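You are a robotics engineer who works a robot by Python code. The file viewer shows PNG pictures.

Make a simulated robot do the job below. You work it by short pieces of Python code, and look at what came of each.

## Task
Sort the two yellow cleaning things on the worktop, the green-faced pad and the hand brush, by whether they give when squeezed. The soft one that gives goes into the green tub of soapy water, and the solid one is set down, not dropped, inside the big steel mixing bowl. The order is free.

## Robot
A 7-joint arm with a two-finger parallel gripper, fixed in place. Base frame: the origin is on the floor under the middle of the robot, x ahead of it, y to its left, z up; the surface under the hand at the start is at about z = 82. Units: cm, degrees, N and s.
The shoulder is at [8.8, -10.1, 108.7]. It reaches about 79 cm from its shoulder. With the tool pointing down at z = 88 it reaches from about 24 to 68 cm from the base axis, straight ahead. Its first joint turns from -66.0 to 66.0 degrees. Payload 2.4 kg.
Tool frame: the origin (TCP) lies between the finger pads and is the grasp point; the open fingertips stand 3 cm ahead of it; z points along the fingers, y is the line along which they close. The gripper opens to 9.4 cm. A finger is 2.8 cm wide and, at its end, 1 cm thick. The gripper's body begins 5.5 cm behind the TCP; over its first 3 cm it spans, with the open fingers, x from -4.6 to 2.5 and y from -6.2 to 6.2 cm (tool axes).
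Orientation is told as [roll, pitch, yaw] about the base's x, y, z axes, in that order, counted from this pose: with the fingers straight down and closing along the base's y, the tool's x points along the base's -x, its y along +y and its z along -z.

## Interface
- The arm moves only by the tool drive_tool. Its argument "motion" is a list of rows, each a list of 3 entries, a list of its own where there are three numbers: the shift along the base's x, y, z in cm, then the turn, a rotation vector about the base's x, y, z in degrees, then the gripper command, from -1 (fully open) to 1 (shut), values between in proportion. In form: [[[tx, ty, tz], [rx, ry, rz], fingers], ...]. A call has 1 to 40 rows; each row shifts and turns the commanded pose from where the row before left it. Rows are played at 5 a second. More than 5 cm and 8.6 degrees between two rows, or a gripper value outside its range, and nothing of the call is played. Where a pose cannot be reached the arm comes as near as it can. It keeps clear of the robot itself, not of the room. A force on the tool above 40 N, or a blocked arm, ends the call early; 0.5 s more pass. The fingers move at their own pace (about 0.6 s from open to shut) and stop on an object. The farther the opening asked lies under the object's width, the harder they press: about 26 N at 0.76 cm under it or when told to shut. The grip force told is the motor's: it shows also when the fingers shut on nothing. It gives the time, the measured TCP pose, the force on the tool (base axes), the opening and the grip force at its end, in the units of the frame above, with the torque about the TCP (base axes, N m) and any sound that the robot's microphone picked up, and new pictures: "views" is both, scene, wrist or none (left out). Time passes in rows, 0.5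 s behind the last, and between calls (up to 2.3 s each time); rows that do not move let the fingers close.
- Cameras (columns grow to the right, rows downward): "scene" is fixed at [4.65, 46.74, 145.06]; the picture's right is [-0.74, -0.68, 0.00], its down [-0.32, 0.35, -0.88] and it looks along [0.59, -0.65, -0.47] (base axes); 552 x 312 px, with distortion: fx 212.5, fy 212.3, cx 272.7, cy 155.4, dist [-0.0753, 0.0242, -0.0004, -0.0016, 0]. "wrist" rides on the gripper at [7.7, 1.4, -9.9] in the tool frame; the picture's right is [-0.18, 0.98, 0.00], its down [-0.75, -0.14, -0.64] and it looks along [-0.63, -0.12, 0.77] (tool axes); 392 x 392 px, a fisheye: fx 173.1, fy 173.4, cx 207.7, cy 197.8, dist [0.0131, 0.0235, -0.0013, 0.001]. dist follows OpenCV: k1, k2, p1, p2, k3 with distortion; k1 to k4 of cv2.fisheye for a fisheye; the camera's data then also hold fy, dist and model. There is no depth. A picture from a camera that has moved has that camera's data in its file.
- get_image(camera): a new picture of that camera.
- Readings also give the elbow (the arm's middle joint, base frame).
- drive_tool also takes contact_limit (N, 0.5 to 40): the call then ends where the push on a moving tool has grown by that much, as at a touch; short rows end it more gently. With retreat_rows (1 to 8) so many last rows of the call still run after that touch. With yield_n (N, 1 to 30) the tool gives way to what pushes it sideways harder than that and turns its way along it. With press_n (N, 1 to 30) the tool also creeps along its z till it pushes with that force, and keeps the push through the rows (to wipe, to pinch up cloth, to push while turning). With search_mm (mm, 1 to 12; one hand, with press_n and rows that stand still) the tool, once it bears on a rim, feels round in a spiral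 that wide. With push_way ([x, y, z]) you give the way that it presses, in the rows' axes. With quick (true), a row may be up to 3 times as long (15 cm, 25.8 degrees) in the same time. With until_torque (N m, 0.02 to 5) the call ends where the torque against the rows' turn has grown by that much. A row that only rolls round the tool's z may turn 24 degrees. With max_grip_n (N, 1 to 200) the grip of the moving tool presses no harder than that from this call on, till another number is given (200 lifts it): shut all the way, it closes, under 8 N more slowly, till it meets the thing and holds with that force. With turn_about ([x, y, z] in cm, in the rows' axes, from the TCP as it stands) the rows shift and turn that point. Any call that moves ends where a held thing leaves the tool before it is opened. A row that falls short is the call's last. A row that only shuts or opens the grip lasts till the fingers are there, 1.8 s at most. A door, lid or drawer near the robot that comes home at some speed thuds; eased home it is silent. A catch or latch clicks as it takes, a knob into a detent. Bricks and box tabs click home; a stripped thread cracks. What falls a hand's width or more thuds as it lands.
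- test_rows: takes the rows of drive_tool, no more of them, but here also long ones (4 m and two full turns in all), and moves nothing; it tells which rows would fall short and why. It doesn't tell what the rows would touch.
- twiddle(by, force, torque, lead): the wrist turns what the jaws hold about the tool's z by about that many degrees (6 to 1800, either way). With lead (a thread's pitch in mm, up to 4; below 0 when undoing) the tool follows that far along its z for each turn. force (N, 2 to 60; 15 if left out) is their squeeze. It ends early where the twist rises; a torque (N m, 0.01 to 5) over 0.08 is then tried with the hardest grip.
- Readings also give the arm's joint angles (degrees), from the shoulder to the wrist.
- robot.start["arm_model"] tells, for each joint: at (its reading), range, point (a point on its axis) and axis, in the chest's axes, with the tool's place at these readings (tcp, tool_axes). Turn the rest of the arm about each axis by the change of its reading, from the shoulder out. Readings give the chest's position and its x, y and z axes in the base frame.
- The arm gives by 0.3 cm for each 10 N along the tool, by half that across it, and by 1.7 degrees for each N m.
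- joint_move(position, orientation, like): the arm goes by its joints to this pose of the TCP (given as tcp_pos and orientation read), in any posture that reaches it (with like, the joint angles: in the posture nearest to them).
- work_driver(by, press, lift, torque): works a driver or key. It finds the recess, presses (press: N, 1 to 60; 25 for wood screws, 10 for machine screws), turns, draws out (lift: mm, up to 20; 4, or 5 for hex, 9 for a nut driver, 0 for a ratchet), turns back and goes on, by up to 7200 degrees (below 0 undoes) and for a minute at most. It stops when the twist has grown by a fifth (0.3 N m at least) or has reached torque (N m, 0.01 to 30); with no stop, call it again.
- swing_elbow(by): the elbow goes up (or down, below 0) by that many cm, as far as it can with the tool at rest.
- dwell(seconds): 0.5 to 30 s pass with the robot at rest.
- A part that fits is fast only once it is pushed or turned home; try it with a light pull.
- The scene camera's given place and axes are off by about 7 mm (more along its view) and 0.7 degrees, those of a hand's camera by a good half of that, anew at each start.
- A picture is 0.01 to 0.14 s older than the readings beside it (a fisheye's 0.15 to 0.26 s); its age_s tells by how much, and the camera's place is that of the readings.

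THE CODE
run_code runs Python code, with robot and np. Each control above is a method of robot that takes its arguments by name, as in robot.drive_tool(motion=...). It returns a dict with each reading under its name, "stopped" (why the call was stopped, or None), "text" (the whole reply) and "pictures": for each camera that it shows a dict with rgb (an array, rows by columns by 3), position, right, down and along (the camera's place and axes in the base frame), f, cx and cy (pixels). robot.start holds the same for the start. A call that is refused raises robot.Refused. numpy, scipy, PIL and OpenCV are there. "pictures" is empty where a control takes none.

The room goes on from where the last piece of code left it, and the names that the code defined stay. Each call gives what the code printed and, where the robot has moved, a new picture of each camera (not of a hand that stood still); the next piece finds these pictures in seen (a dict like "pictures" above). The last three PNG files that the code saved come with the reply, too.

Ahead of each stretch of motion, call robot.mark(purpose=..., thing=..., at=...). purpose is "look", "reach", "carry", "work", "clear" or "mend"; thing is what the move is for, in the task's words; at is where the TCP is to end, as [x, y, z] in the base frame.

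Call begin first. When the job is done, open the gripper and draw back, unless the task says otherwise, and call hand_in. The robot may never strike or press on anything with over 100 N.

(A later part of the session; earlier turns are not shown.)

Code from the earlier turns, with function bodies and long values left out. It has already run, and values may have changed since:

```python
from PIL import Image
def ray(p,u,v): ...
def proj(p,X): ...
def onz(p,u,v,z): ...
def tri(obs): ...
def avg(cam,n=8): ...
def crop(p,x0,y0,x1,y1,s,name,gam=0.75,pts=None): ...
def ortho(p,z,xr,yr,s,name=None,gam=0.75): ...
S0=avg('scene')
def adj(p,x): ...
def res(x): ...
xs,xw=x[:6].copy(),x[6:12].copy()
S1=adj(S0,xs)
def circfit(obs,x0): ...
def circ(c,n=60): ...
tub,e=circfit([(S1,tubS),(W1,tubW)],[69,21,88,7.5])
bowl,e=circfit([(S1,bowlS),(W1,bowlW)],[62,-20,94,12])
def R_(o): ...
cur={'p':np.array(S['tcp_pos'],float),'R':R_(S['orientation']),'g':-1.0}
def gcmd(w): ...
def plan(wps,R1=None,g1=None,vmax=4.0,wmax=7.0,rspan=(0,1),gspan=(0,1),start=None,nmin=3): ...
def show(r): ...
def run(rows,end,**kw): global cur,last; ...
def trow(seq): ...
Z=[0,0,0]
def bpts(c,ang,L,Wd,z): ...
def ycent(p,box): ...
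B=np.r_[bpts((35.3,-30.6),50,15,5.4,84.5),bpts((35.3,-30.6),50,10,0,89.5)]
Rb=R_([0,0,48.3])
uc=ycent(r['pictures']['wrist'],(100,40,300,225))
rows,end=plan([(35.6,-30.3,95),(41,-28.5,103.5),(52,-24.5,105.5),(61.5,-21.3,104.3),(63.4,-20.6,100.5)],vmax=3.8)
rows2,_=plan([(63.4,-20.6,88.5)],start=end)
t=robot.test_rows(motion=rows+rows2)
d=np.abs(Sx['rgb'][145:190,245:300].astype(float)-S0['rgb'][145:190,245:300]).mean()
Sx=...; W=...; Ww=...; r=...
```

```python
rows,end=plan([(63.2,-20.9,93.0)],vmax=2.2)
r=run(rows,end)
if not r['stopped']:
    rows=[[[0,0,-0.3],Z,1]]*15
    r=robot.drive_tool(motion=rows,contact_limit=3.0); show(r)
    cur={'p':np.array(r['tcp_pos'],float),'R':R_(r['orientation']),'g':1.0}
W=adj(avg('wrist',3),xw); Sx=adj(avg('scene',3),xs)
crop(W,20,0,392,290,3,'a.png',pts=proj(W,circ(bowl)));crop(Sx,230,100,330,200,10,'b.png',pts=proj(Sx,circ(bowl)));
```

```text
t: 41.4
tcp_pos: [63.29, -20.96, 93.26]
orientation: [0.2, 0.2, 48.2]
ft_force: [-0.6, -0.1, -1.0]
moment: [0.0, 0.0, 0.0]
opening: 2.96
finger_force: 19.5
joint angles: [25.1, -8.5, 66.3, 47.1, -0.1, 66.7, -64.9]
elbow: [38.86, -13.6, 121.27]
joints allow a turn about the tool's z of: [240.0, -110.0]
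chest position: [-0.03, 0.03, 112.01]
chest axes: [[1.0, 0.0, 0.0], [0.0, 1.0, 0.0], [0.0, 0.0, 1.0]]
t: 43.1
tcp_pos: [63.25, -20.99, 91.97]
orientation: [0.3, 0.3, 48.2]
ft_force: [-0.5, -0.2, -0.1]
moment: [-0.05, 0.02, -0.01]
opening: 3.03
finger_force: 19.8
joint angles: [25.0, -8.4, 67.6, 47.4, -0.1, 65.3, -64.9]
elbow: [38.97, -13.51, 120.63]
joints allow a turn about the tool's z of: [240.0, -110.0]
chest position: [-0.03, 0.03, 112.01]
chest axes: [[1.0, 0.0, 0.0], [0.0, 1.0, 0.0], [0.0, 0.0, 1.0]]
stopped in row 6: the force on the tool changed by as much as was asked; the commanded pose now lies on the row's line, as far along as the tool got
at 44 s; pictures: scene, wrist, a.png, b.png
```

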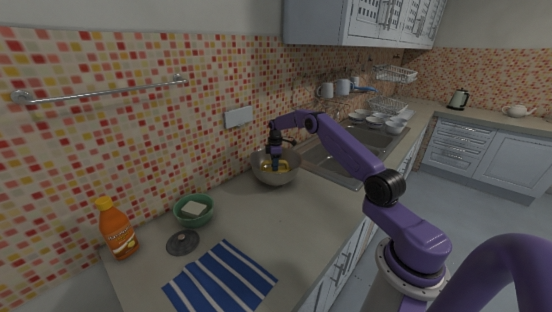

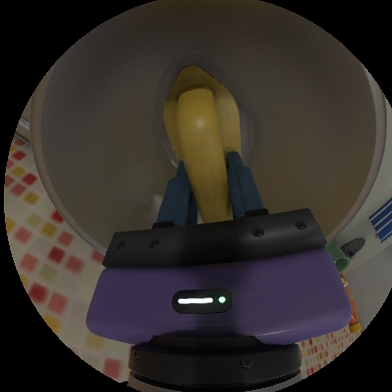

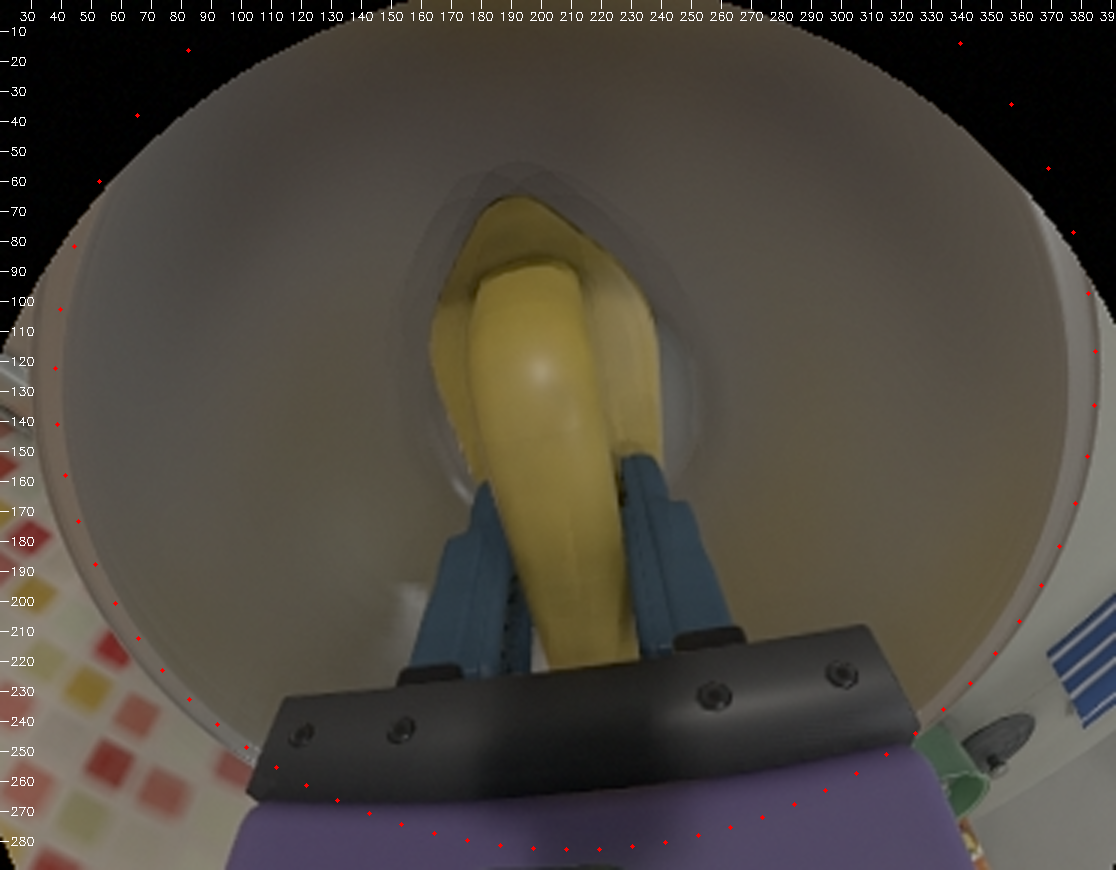

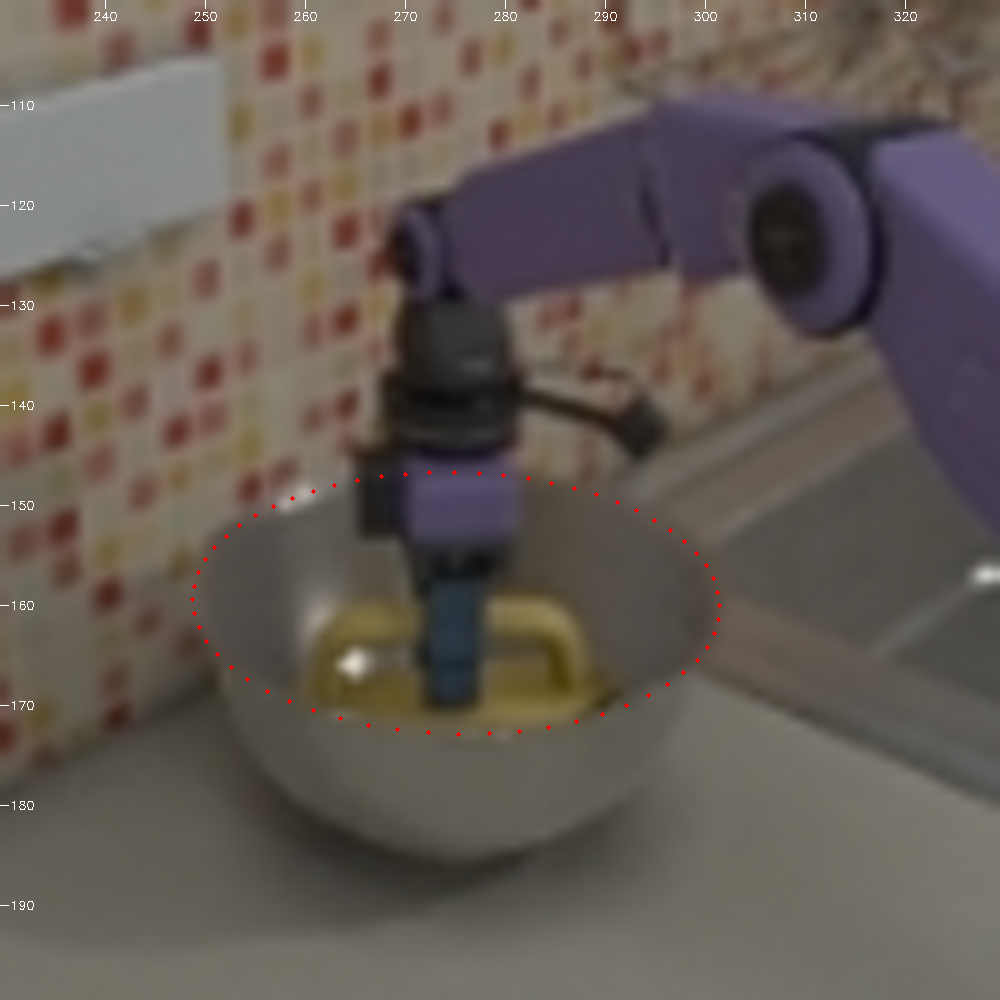

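```python
r=robot.dwell(seconds=1.0);show(r)
sil=[(251.3,166),(253,172),(256,177),(260,180.5),(265,183.3),(270,185),(275,185.6),(281,184.8),(287,182),(292,178),(296,172.5),(298.5,167)]
c=np.array([63.0,-21.15])
for z in (82,82.5,83,84,85,86,87,88,90,92):
    print(z, round(min(np.hypot(*(onz(S1,u,v,z)[:2]-c)) for u,v in sil),1))
W=adj(avg('wrist',6),xw)
Image.fromarray(np.hstack([crop(Ww,140,45,280,235,5,None,gam=.6),crop(W,140,45,280,235,5,None,gam=.6)])).save('a.png')
```

```text
t: 46.9
tcp_pos: [63.26, -20.99, 91.96]
orientation: [0.2, 0.3, 48.2]
ft_force: [-0.1, 1.8, -1.4]
mean force: [0.33, 0.32, -0.59]
moment: [-0.01, 0.03, 0.0]
opening: 3.03
finger_force: 19.7
joint angles: [25.0, -8.4, 67.6, 47.4, -0.1, 65.2, -64.9]
elbow: [38.97, -13.51, 120.63]
chest position: [-0.03, 0.03, 112.01]
chest axes: [[1.0, 0.0, 0.0], [0.0, 1.0, 0.0], [0.0, 0.0, 1.0]]
82 5.4
82.5 6.1
83 6.7
84 7.7
85 8.6
86 9.3
87 9.9
88 10.4
90 11.2
92 11.6
at 47 s; pictures: scene, wrist, a.png
```

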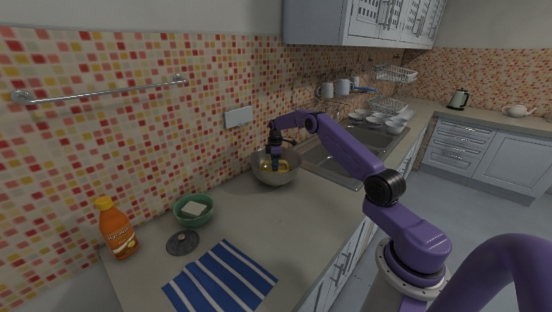

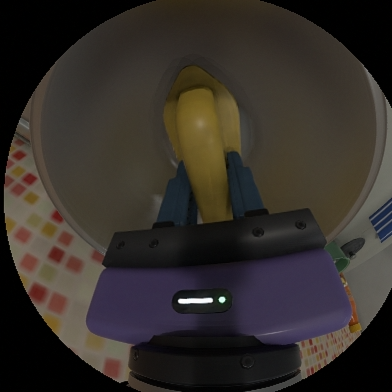

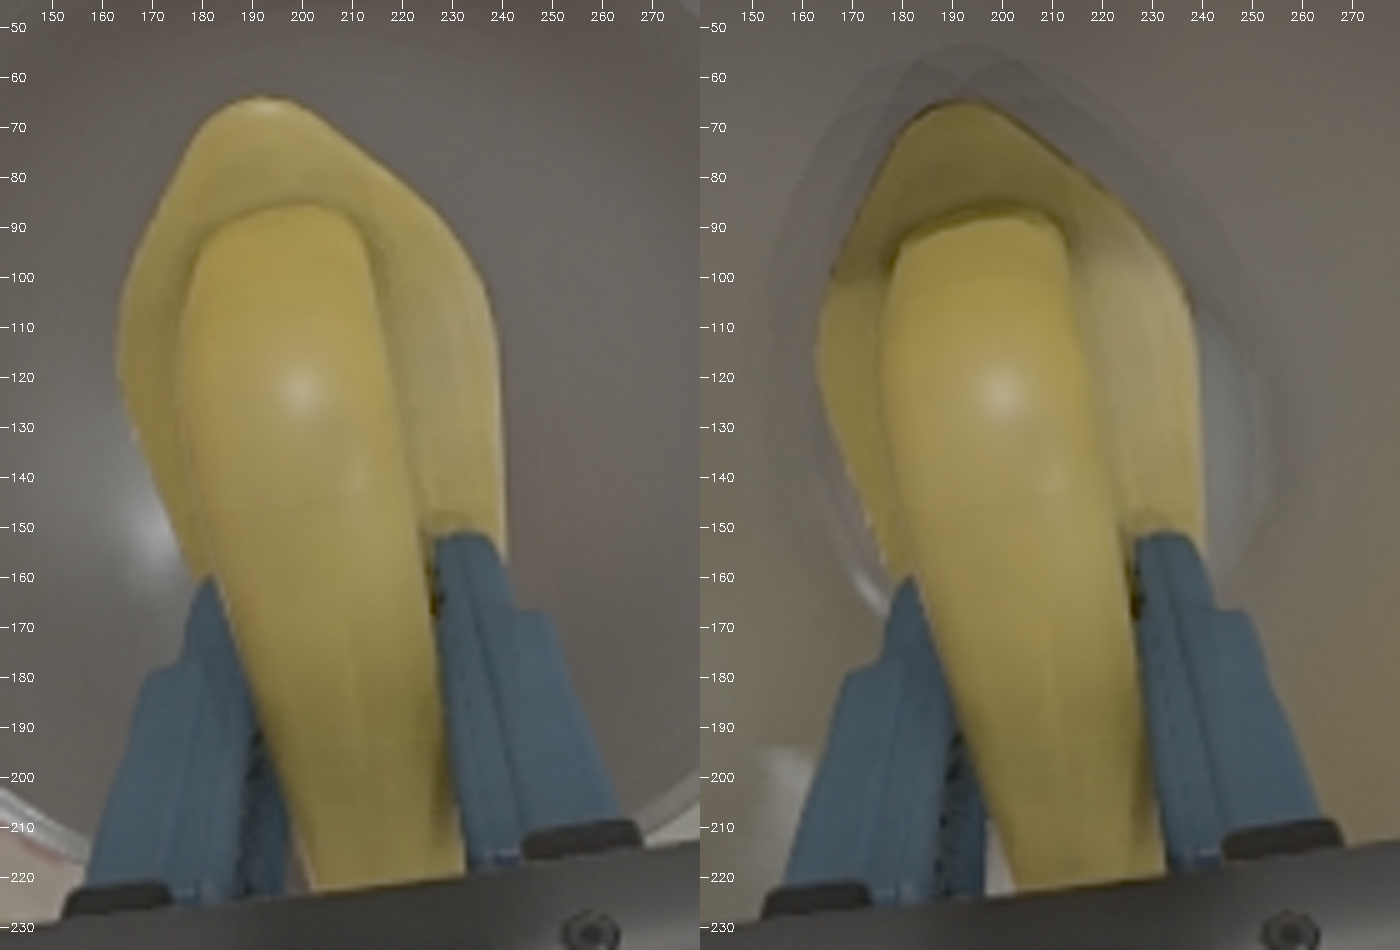

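```python
rows=[[[0.06,0.067,-0.12],Z,1]]*9
r=robot.drive_tool(motion=rows,contact_limit=3.0); show(r)
cur={'p':np.array(r['tcp_pos'],float),'R':R_(r['orientation']),'g':1.0}
r=robot.dwell(seconds=1.0);show(r)
W=adj(avg('wrist',3),xw); Sx=adj(avg('scene',3),xs)
crop(W,20,0,392,290,3,'a.png',pts=proj(W,circ(bowl)));crop(Sx,230,100,330,200,10,'b.png',pts=proj(Sx,circ(bowl)));
```

```text
t: 51.0
tcp_pos: [63.42, -20.81, 91.68]
orientation: [0.2, 0.2, 48.4]
ft_force: [0.0, 0.2, 0.6]
moment: [0.0, 0.03, -0.01]
opening: 3.03
finger_force: 20.3
joint angles: [24.8, -8.3, 68.2, 46.7, -0.1, 65.4, -64.8]
elbow: [39.0, -13.61, 120.67]
joints allow a turn about the tool's z of: [240.0, -110.0]
chest position: [-0.03, 0.03, 112.01]
chest axes: [[1.0, 0.0, 0.0], [0.0, 1.0, 0.0], [0.0, 0.0, 1.0]]
stopped in row 5: the force on the tool changed by as much as was asked; the commanded pose now lies on the row's line, as far along as the tool got
t: 52.0
tcp_pos: [63.42, -20.82, 91.68]
orientation: [0.2, 0.2, 48.4]
ft_force: [-0.8, 0.5, 0.4]
mean force: [0.03, -0.25, 0.0]
moment: [-0.01, -0.01, 0.01]
opening: 3.03
finger_force: 19.7
joint angles: [24.8, -8.3, 68.2, 46.7, -0.1, 65.3, -64.8]
elbow: [39.0, -13.61, 120.67]
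chest position: [-0.03, 0.03, 112.01]
chest axes: [[1.0, 0.0, 0.0], [0.0, 1.0, 0.0], [0.0, 0.0, 1.0]]
at 52 s; pictures: scene, wrist, a.png, b.png
```

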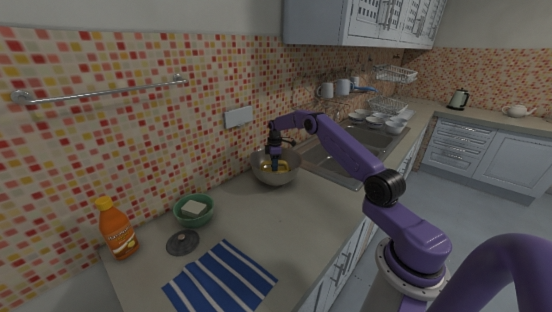

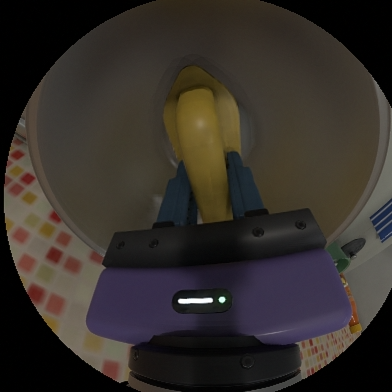

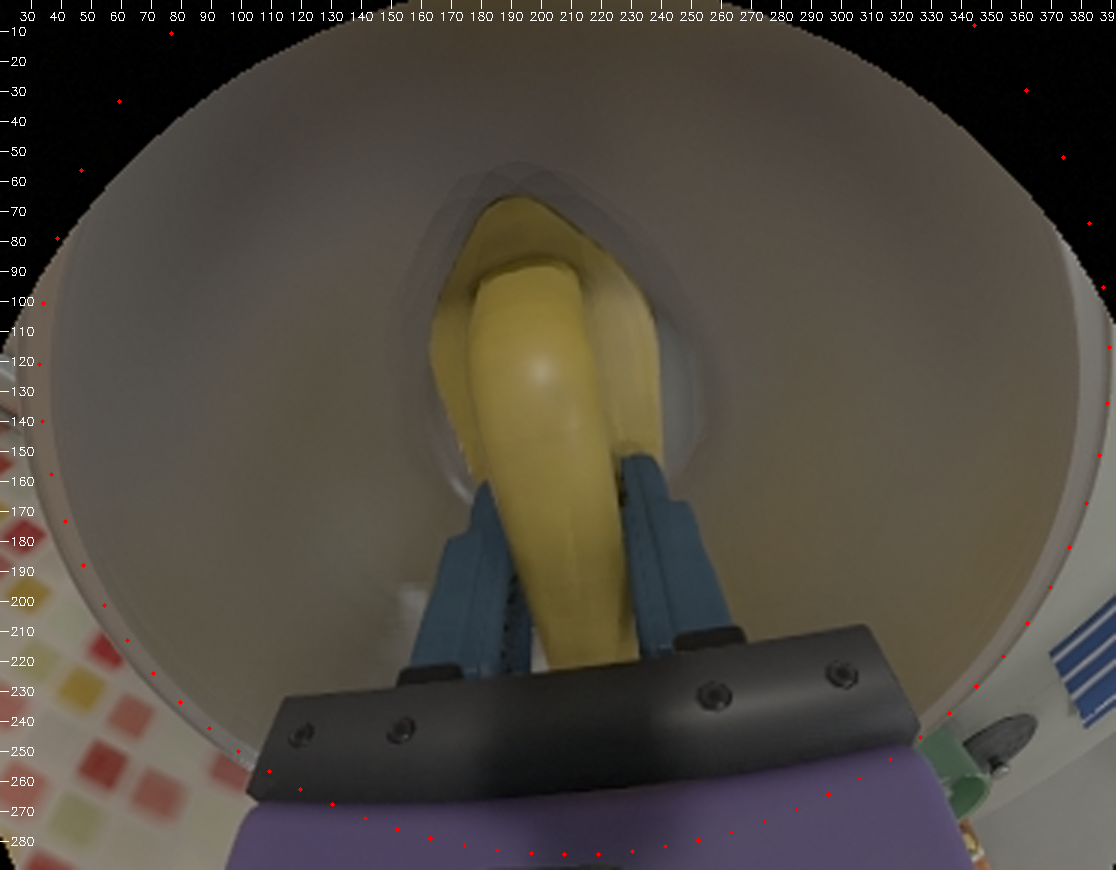

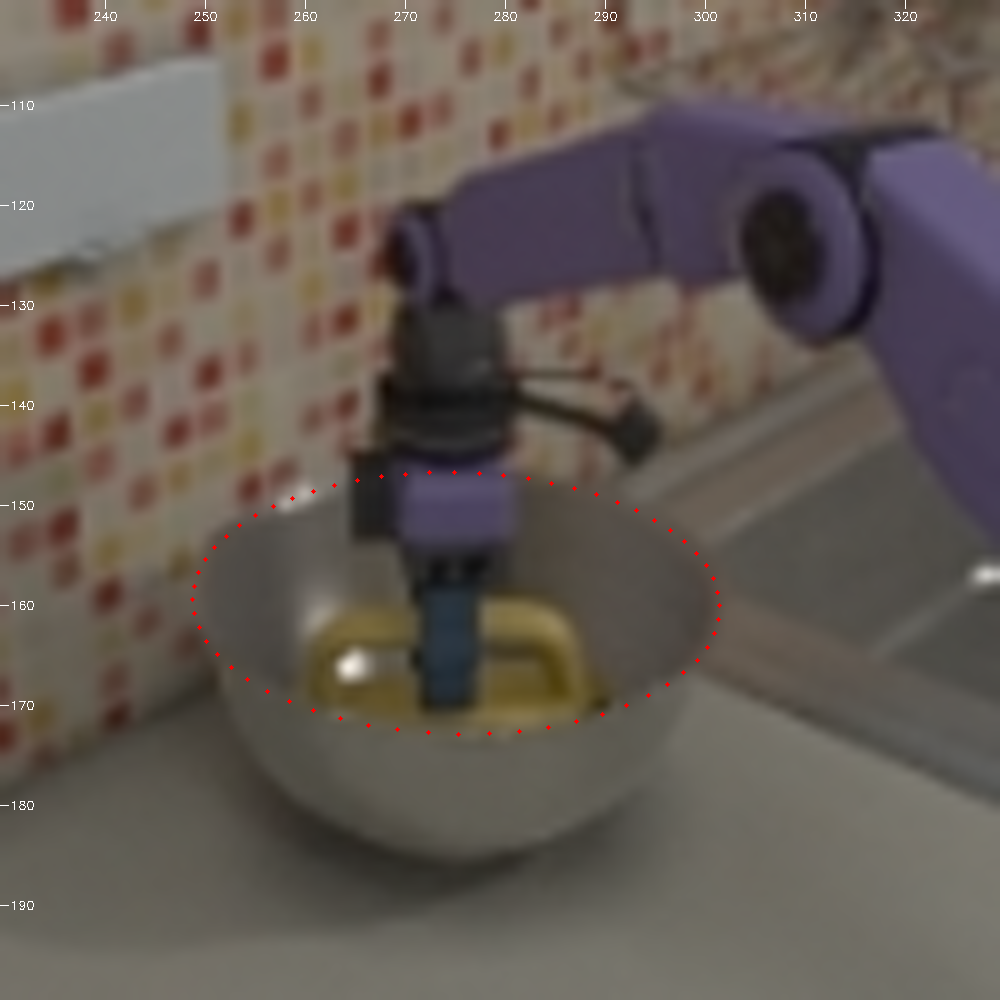

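```python
robot.mark(purpose="clear",thing="hand brush in the steel mixing bowl",at=[52,-17,112])
r=robot.drive_tool(motion=[[Z,Z,gcmd(4.0)],[Z,Z,gcmd(7.5)]]);show(r);cur['g']=gcmd(7.5)
W=adj(avg('wrist',2),xw); Sx=adj(avg('scene',2),xs)
crop(W,20,0,392,290,3,'a.png');crop(Sx,230,100,330,200,10,'b.png');
```

```text
t: 53.8
tcp_pos: [63.42, -20.81, 91.67]
orientation: [0.2, 0.2, 48.4]
ft_force: [-0.1, 0.2, -0.3]
mean force: [0.03, -0.01, 0.01]
moment: [0.01, -0.01, -0.02]
opening: 7.5
finger_force: 0.1
joint angles: [24.8, -8.3, 68.2, 46.7, -0.1, 65.4, -64.8]
elbow: [39.0, -13.61, 120.67]
joints allow a turn about the tool's z of: [240.0, -110.0]
chest position: [-0.03, 0.03, 112.01]
chest axes: [[1.0, 0.0, 0.0], [0.0, 1.0, 0.0], [0.0, 0.0, 1.0]]
at 54 s; pictures: scene, wrist, a.png, b.png
```

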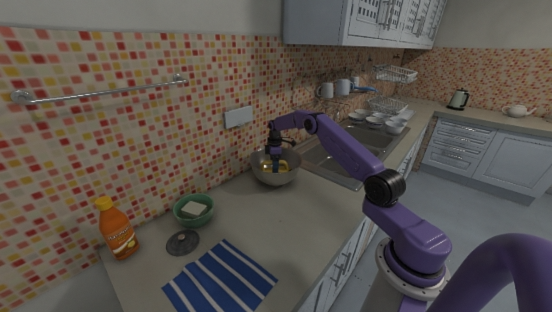

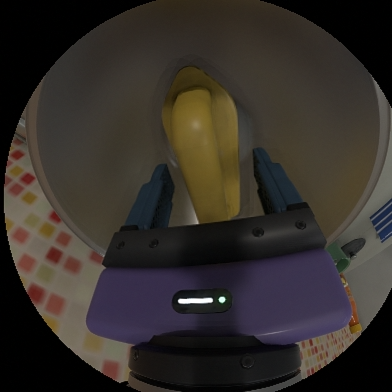

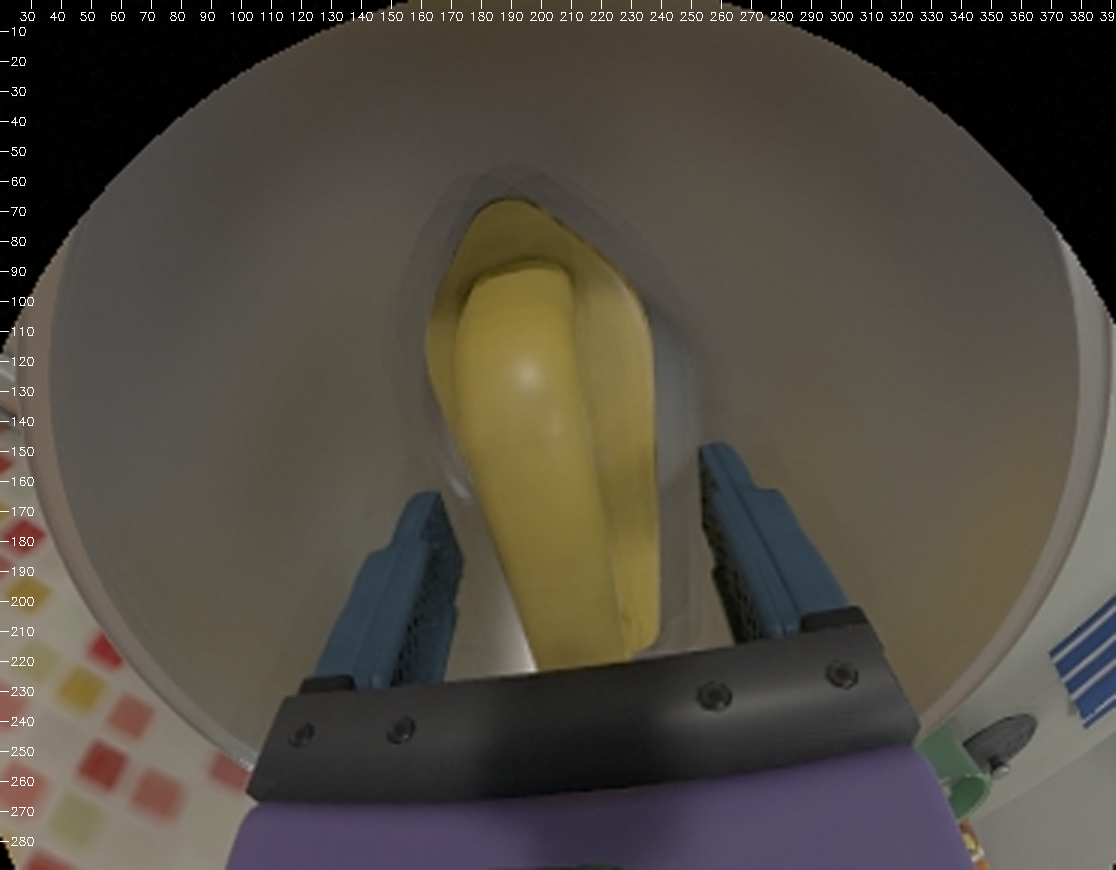

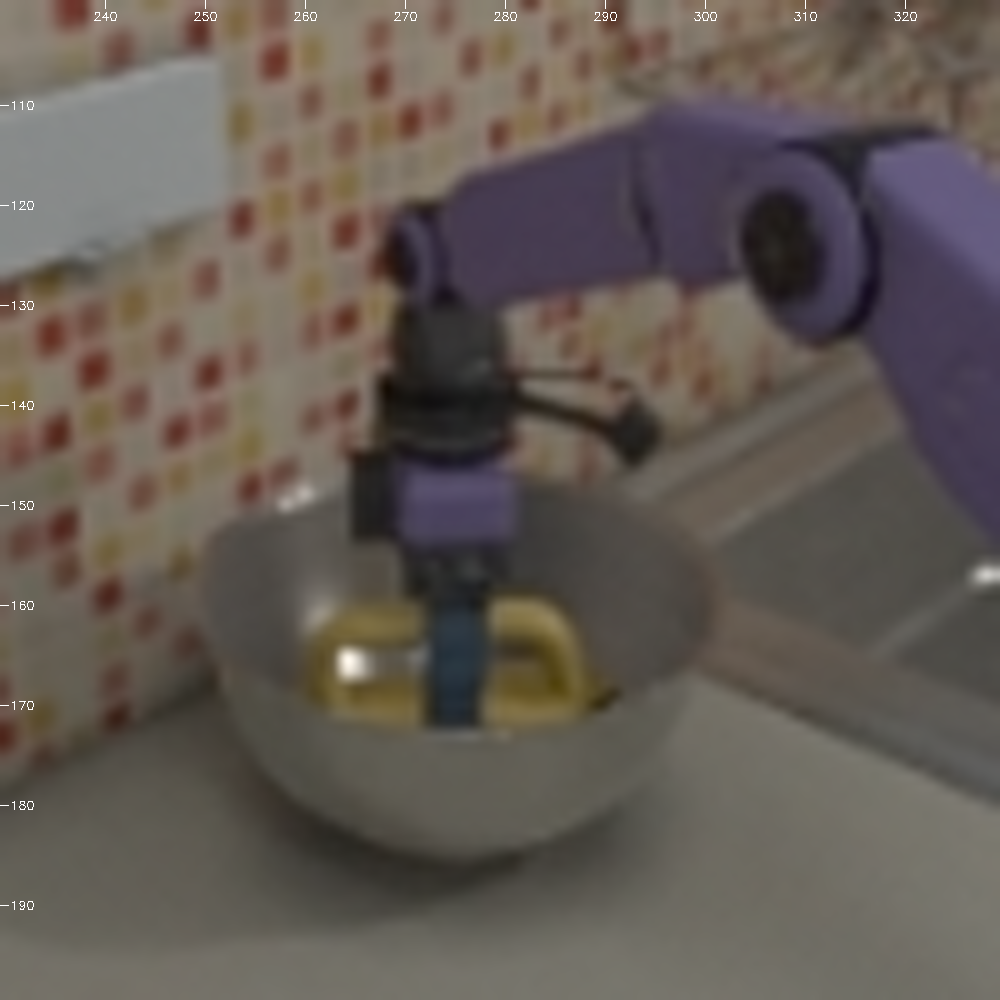

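```python
rows,end=plan([(63.2,-20.7,99),(60,-19.7,107),(52,-17,112)],g1=-1.0,gspan=(0.25,0.8),vmax=4.0)
r=run(rows,end)
W=adj(avg('wrist',4),xw); Sx=adj(avg('scene',6),xs)
crop(W,0,0,392,300,3,'a.png')
Image.fromarray(np.vstack([crop(S0,80,130,400,312,4,None),crop(Sx,80,130,400,312,4,None,pts=proj(Sx,np.r_[circ(tub,24),circ(bowl,24)]))])).save('b.png')
```

```text
t: 58.8
tcp_pos: [51.99, -17.05, 111.99]
orientation: [-0.2, 0.0, 48.4]
ft_force: [-0.4, 1.0, 0.1]
moment: [0.0, 0.04, 0.01]
opening: 9.4
finger_force: 0.0
joint angles: [27.1, -11.9, 25.6, 81.4, -0.1, 72.8, -63.6]
elbow: [26.36, -9.78, 137.18]
joints allow a turn about the tool's z of: [240.0, -110.0]
chest position: [-0.03, 0.03, 112.01]
chest axes: [[1.0, 0.0, 0.0], [0.0, 1.0, 0.0], [0.0, 0.0, 1.0]]
at 59 s; pictures: scene, wrist, a.png, b.png
```

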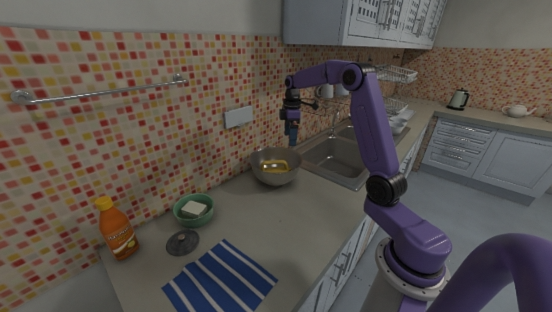

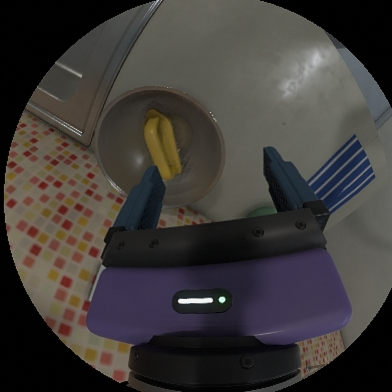

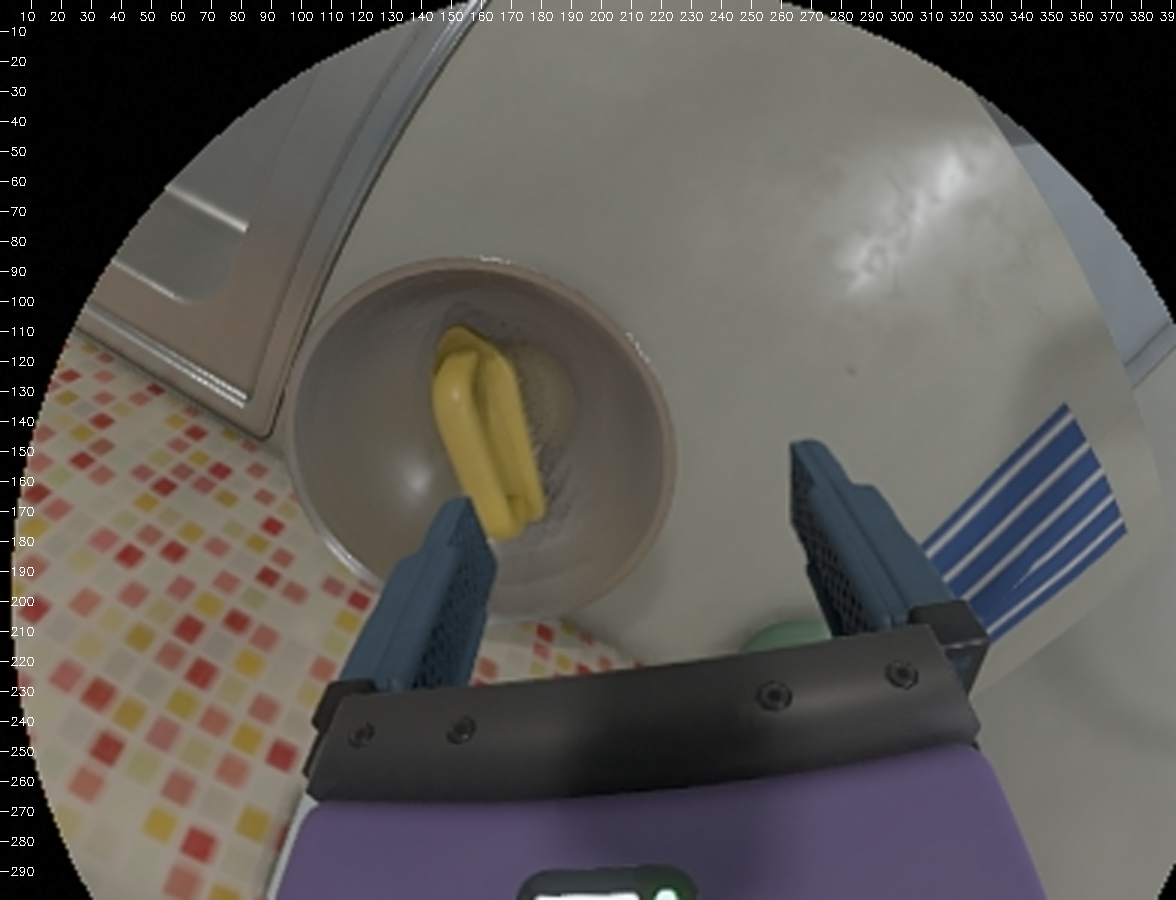

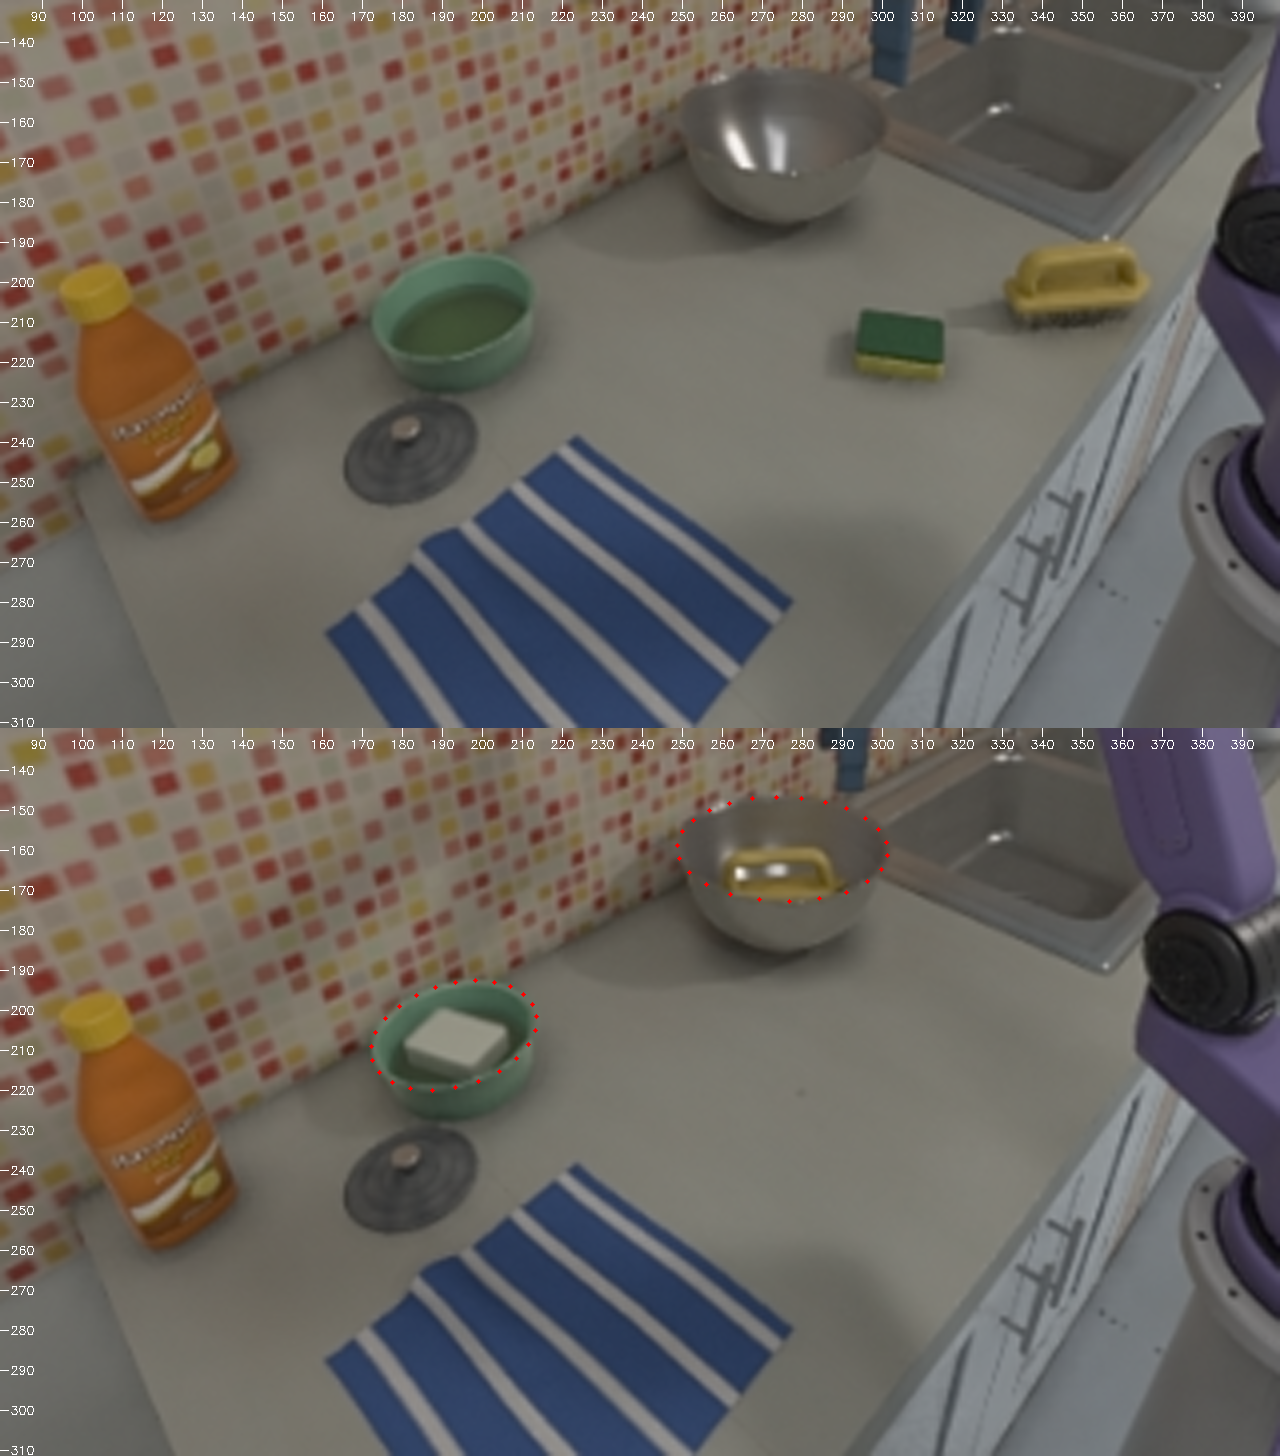

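Request:
hand_in()

```text
Handed in.
```

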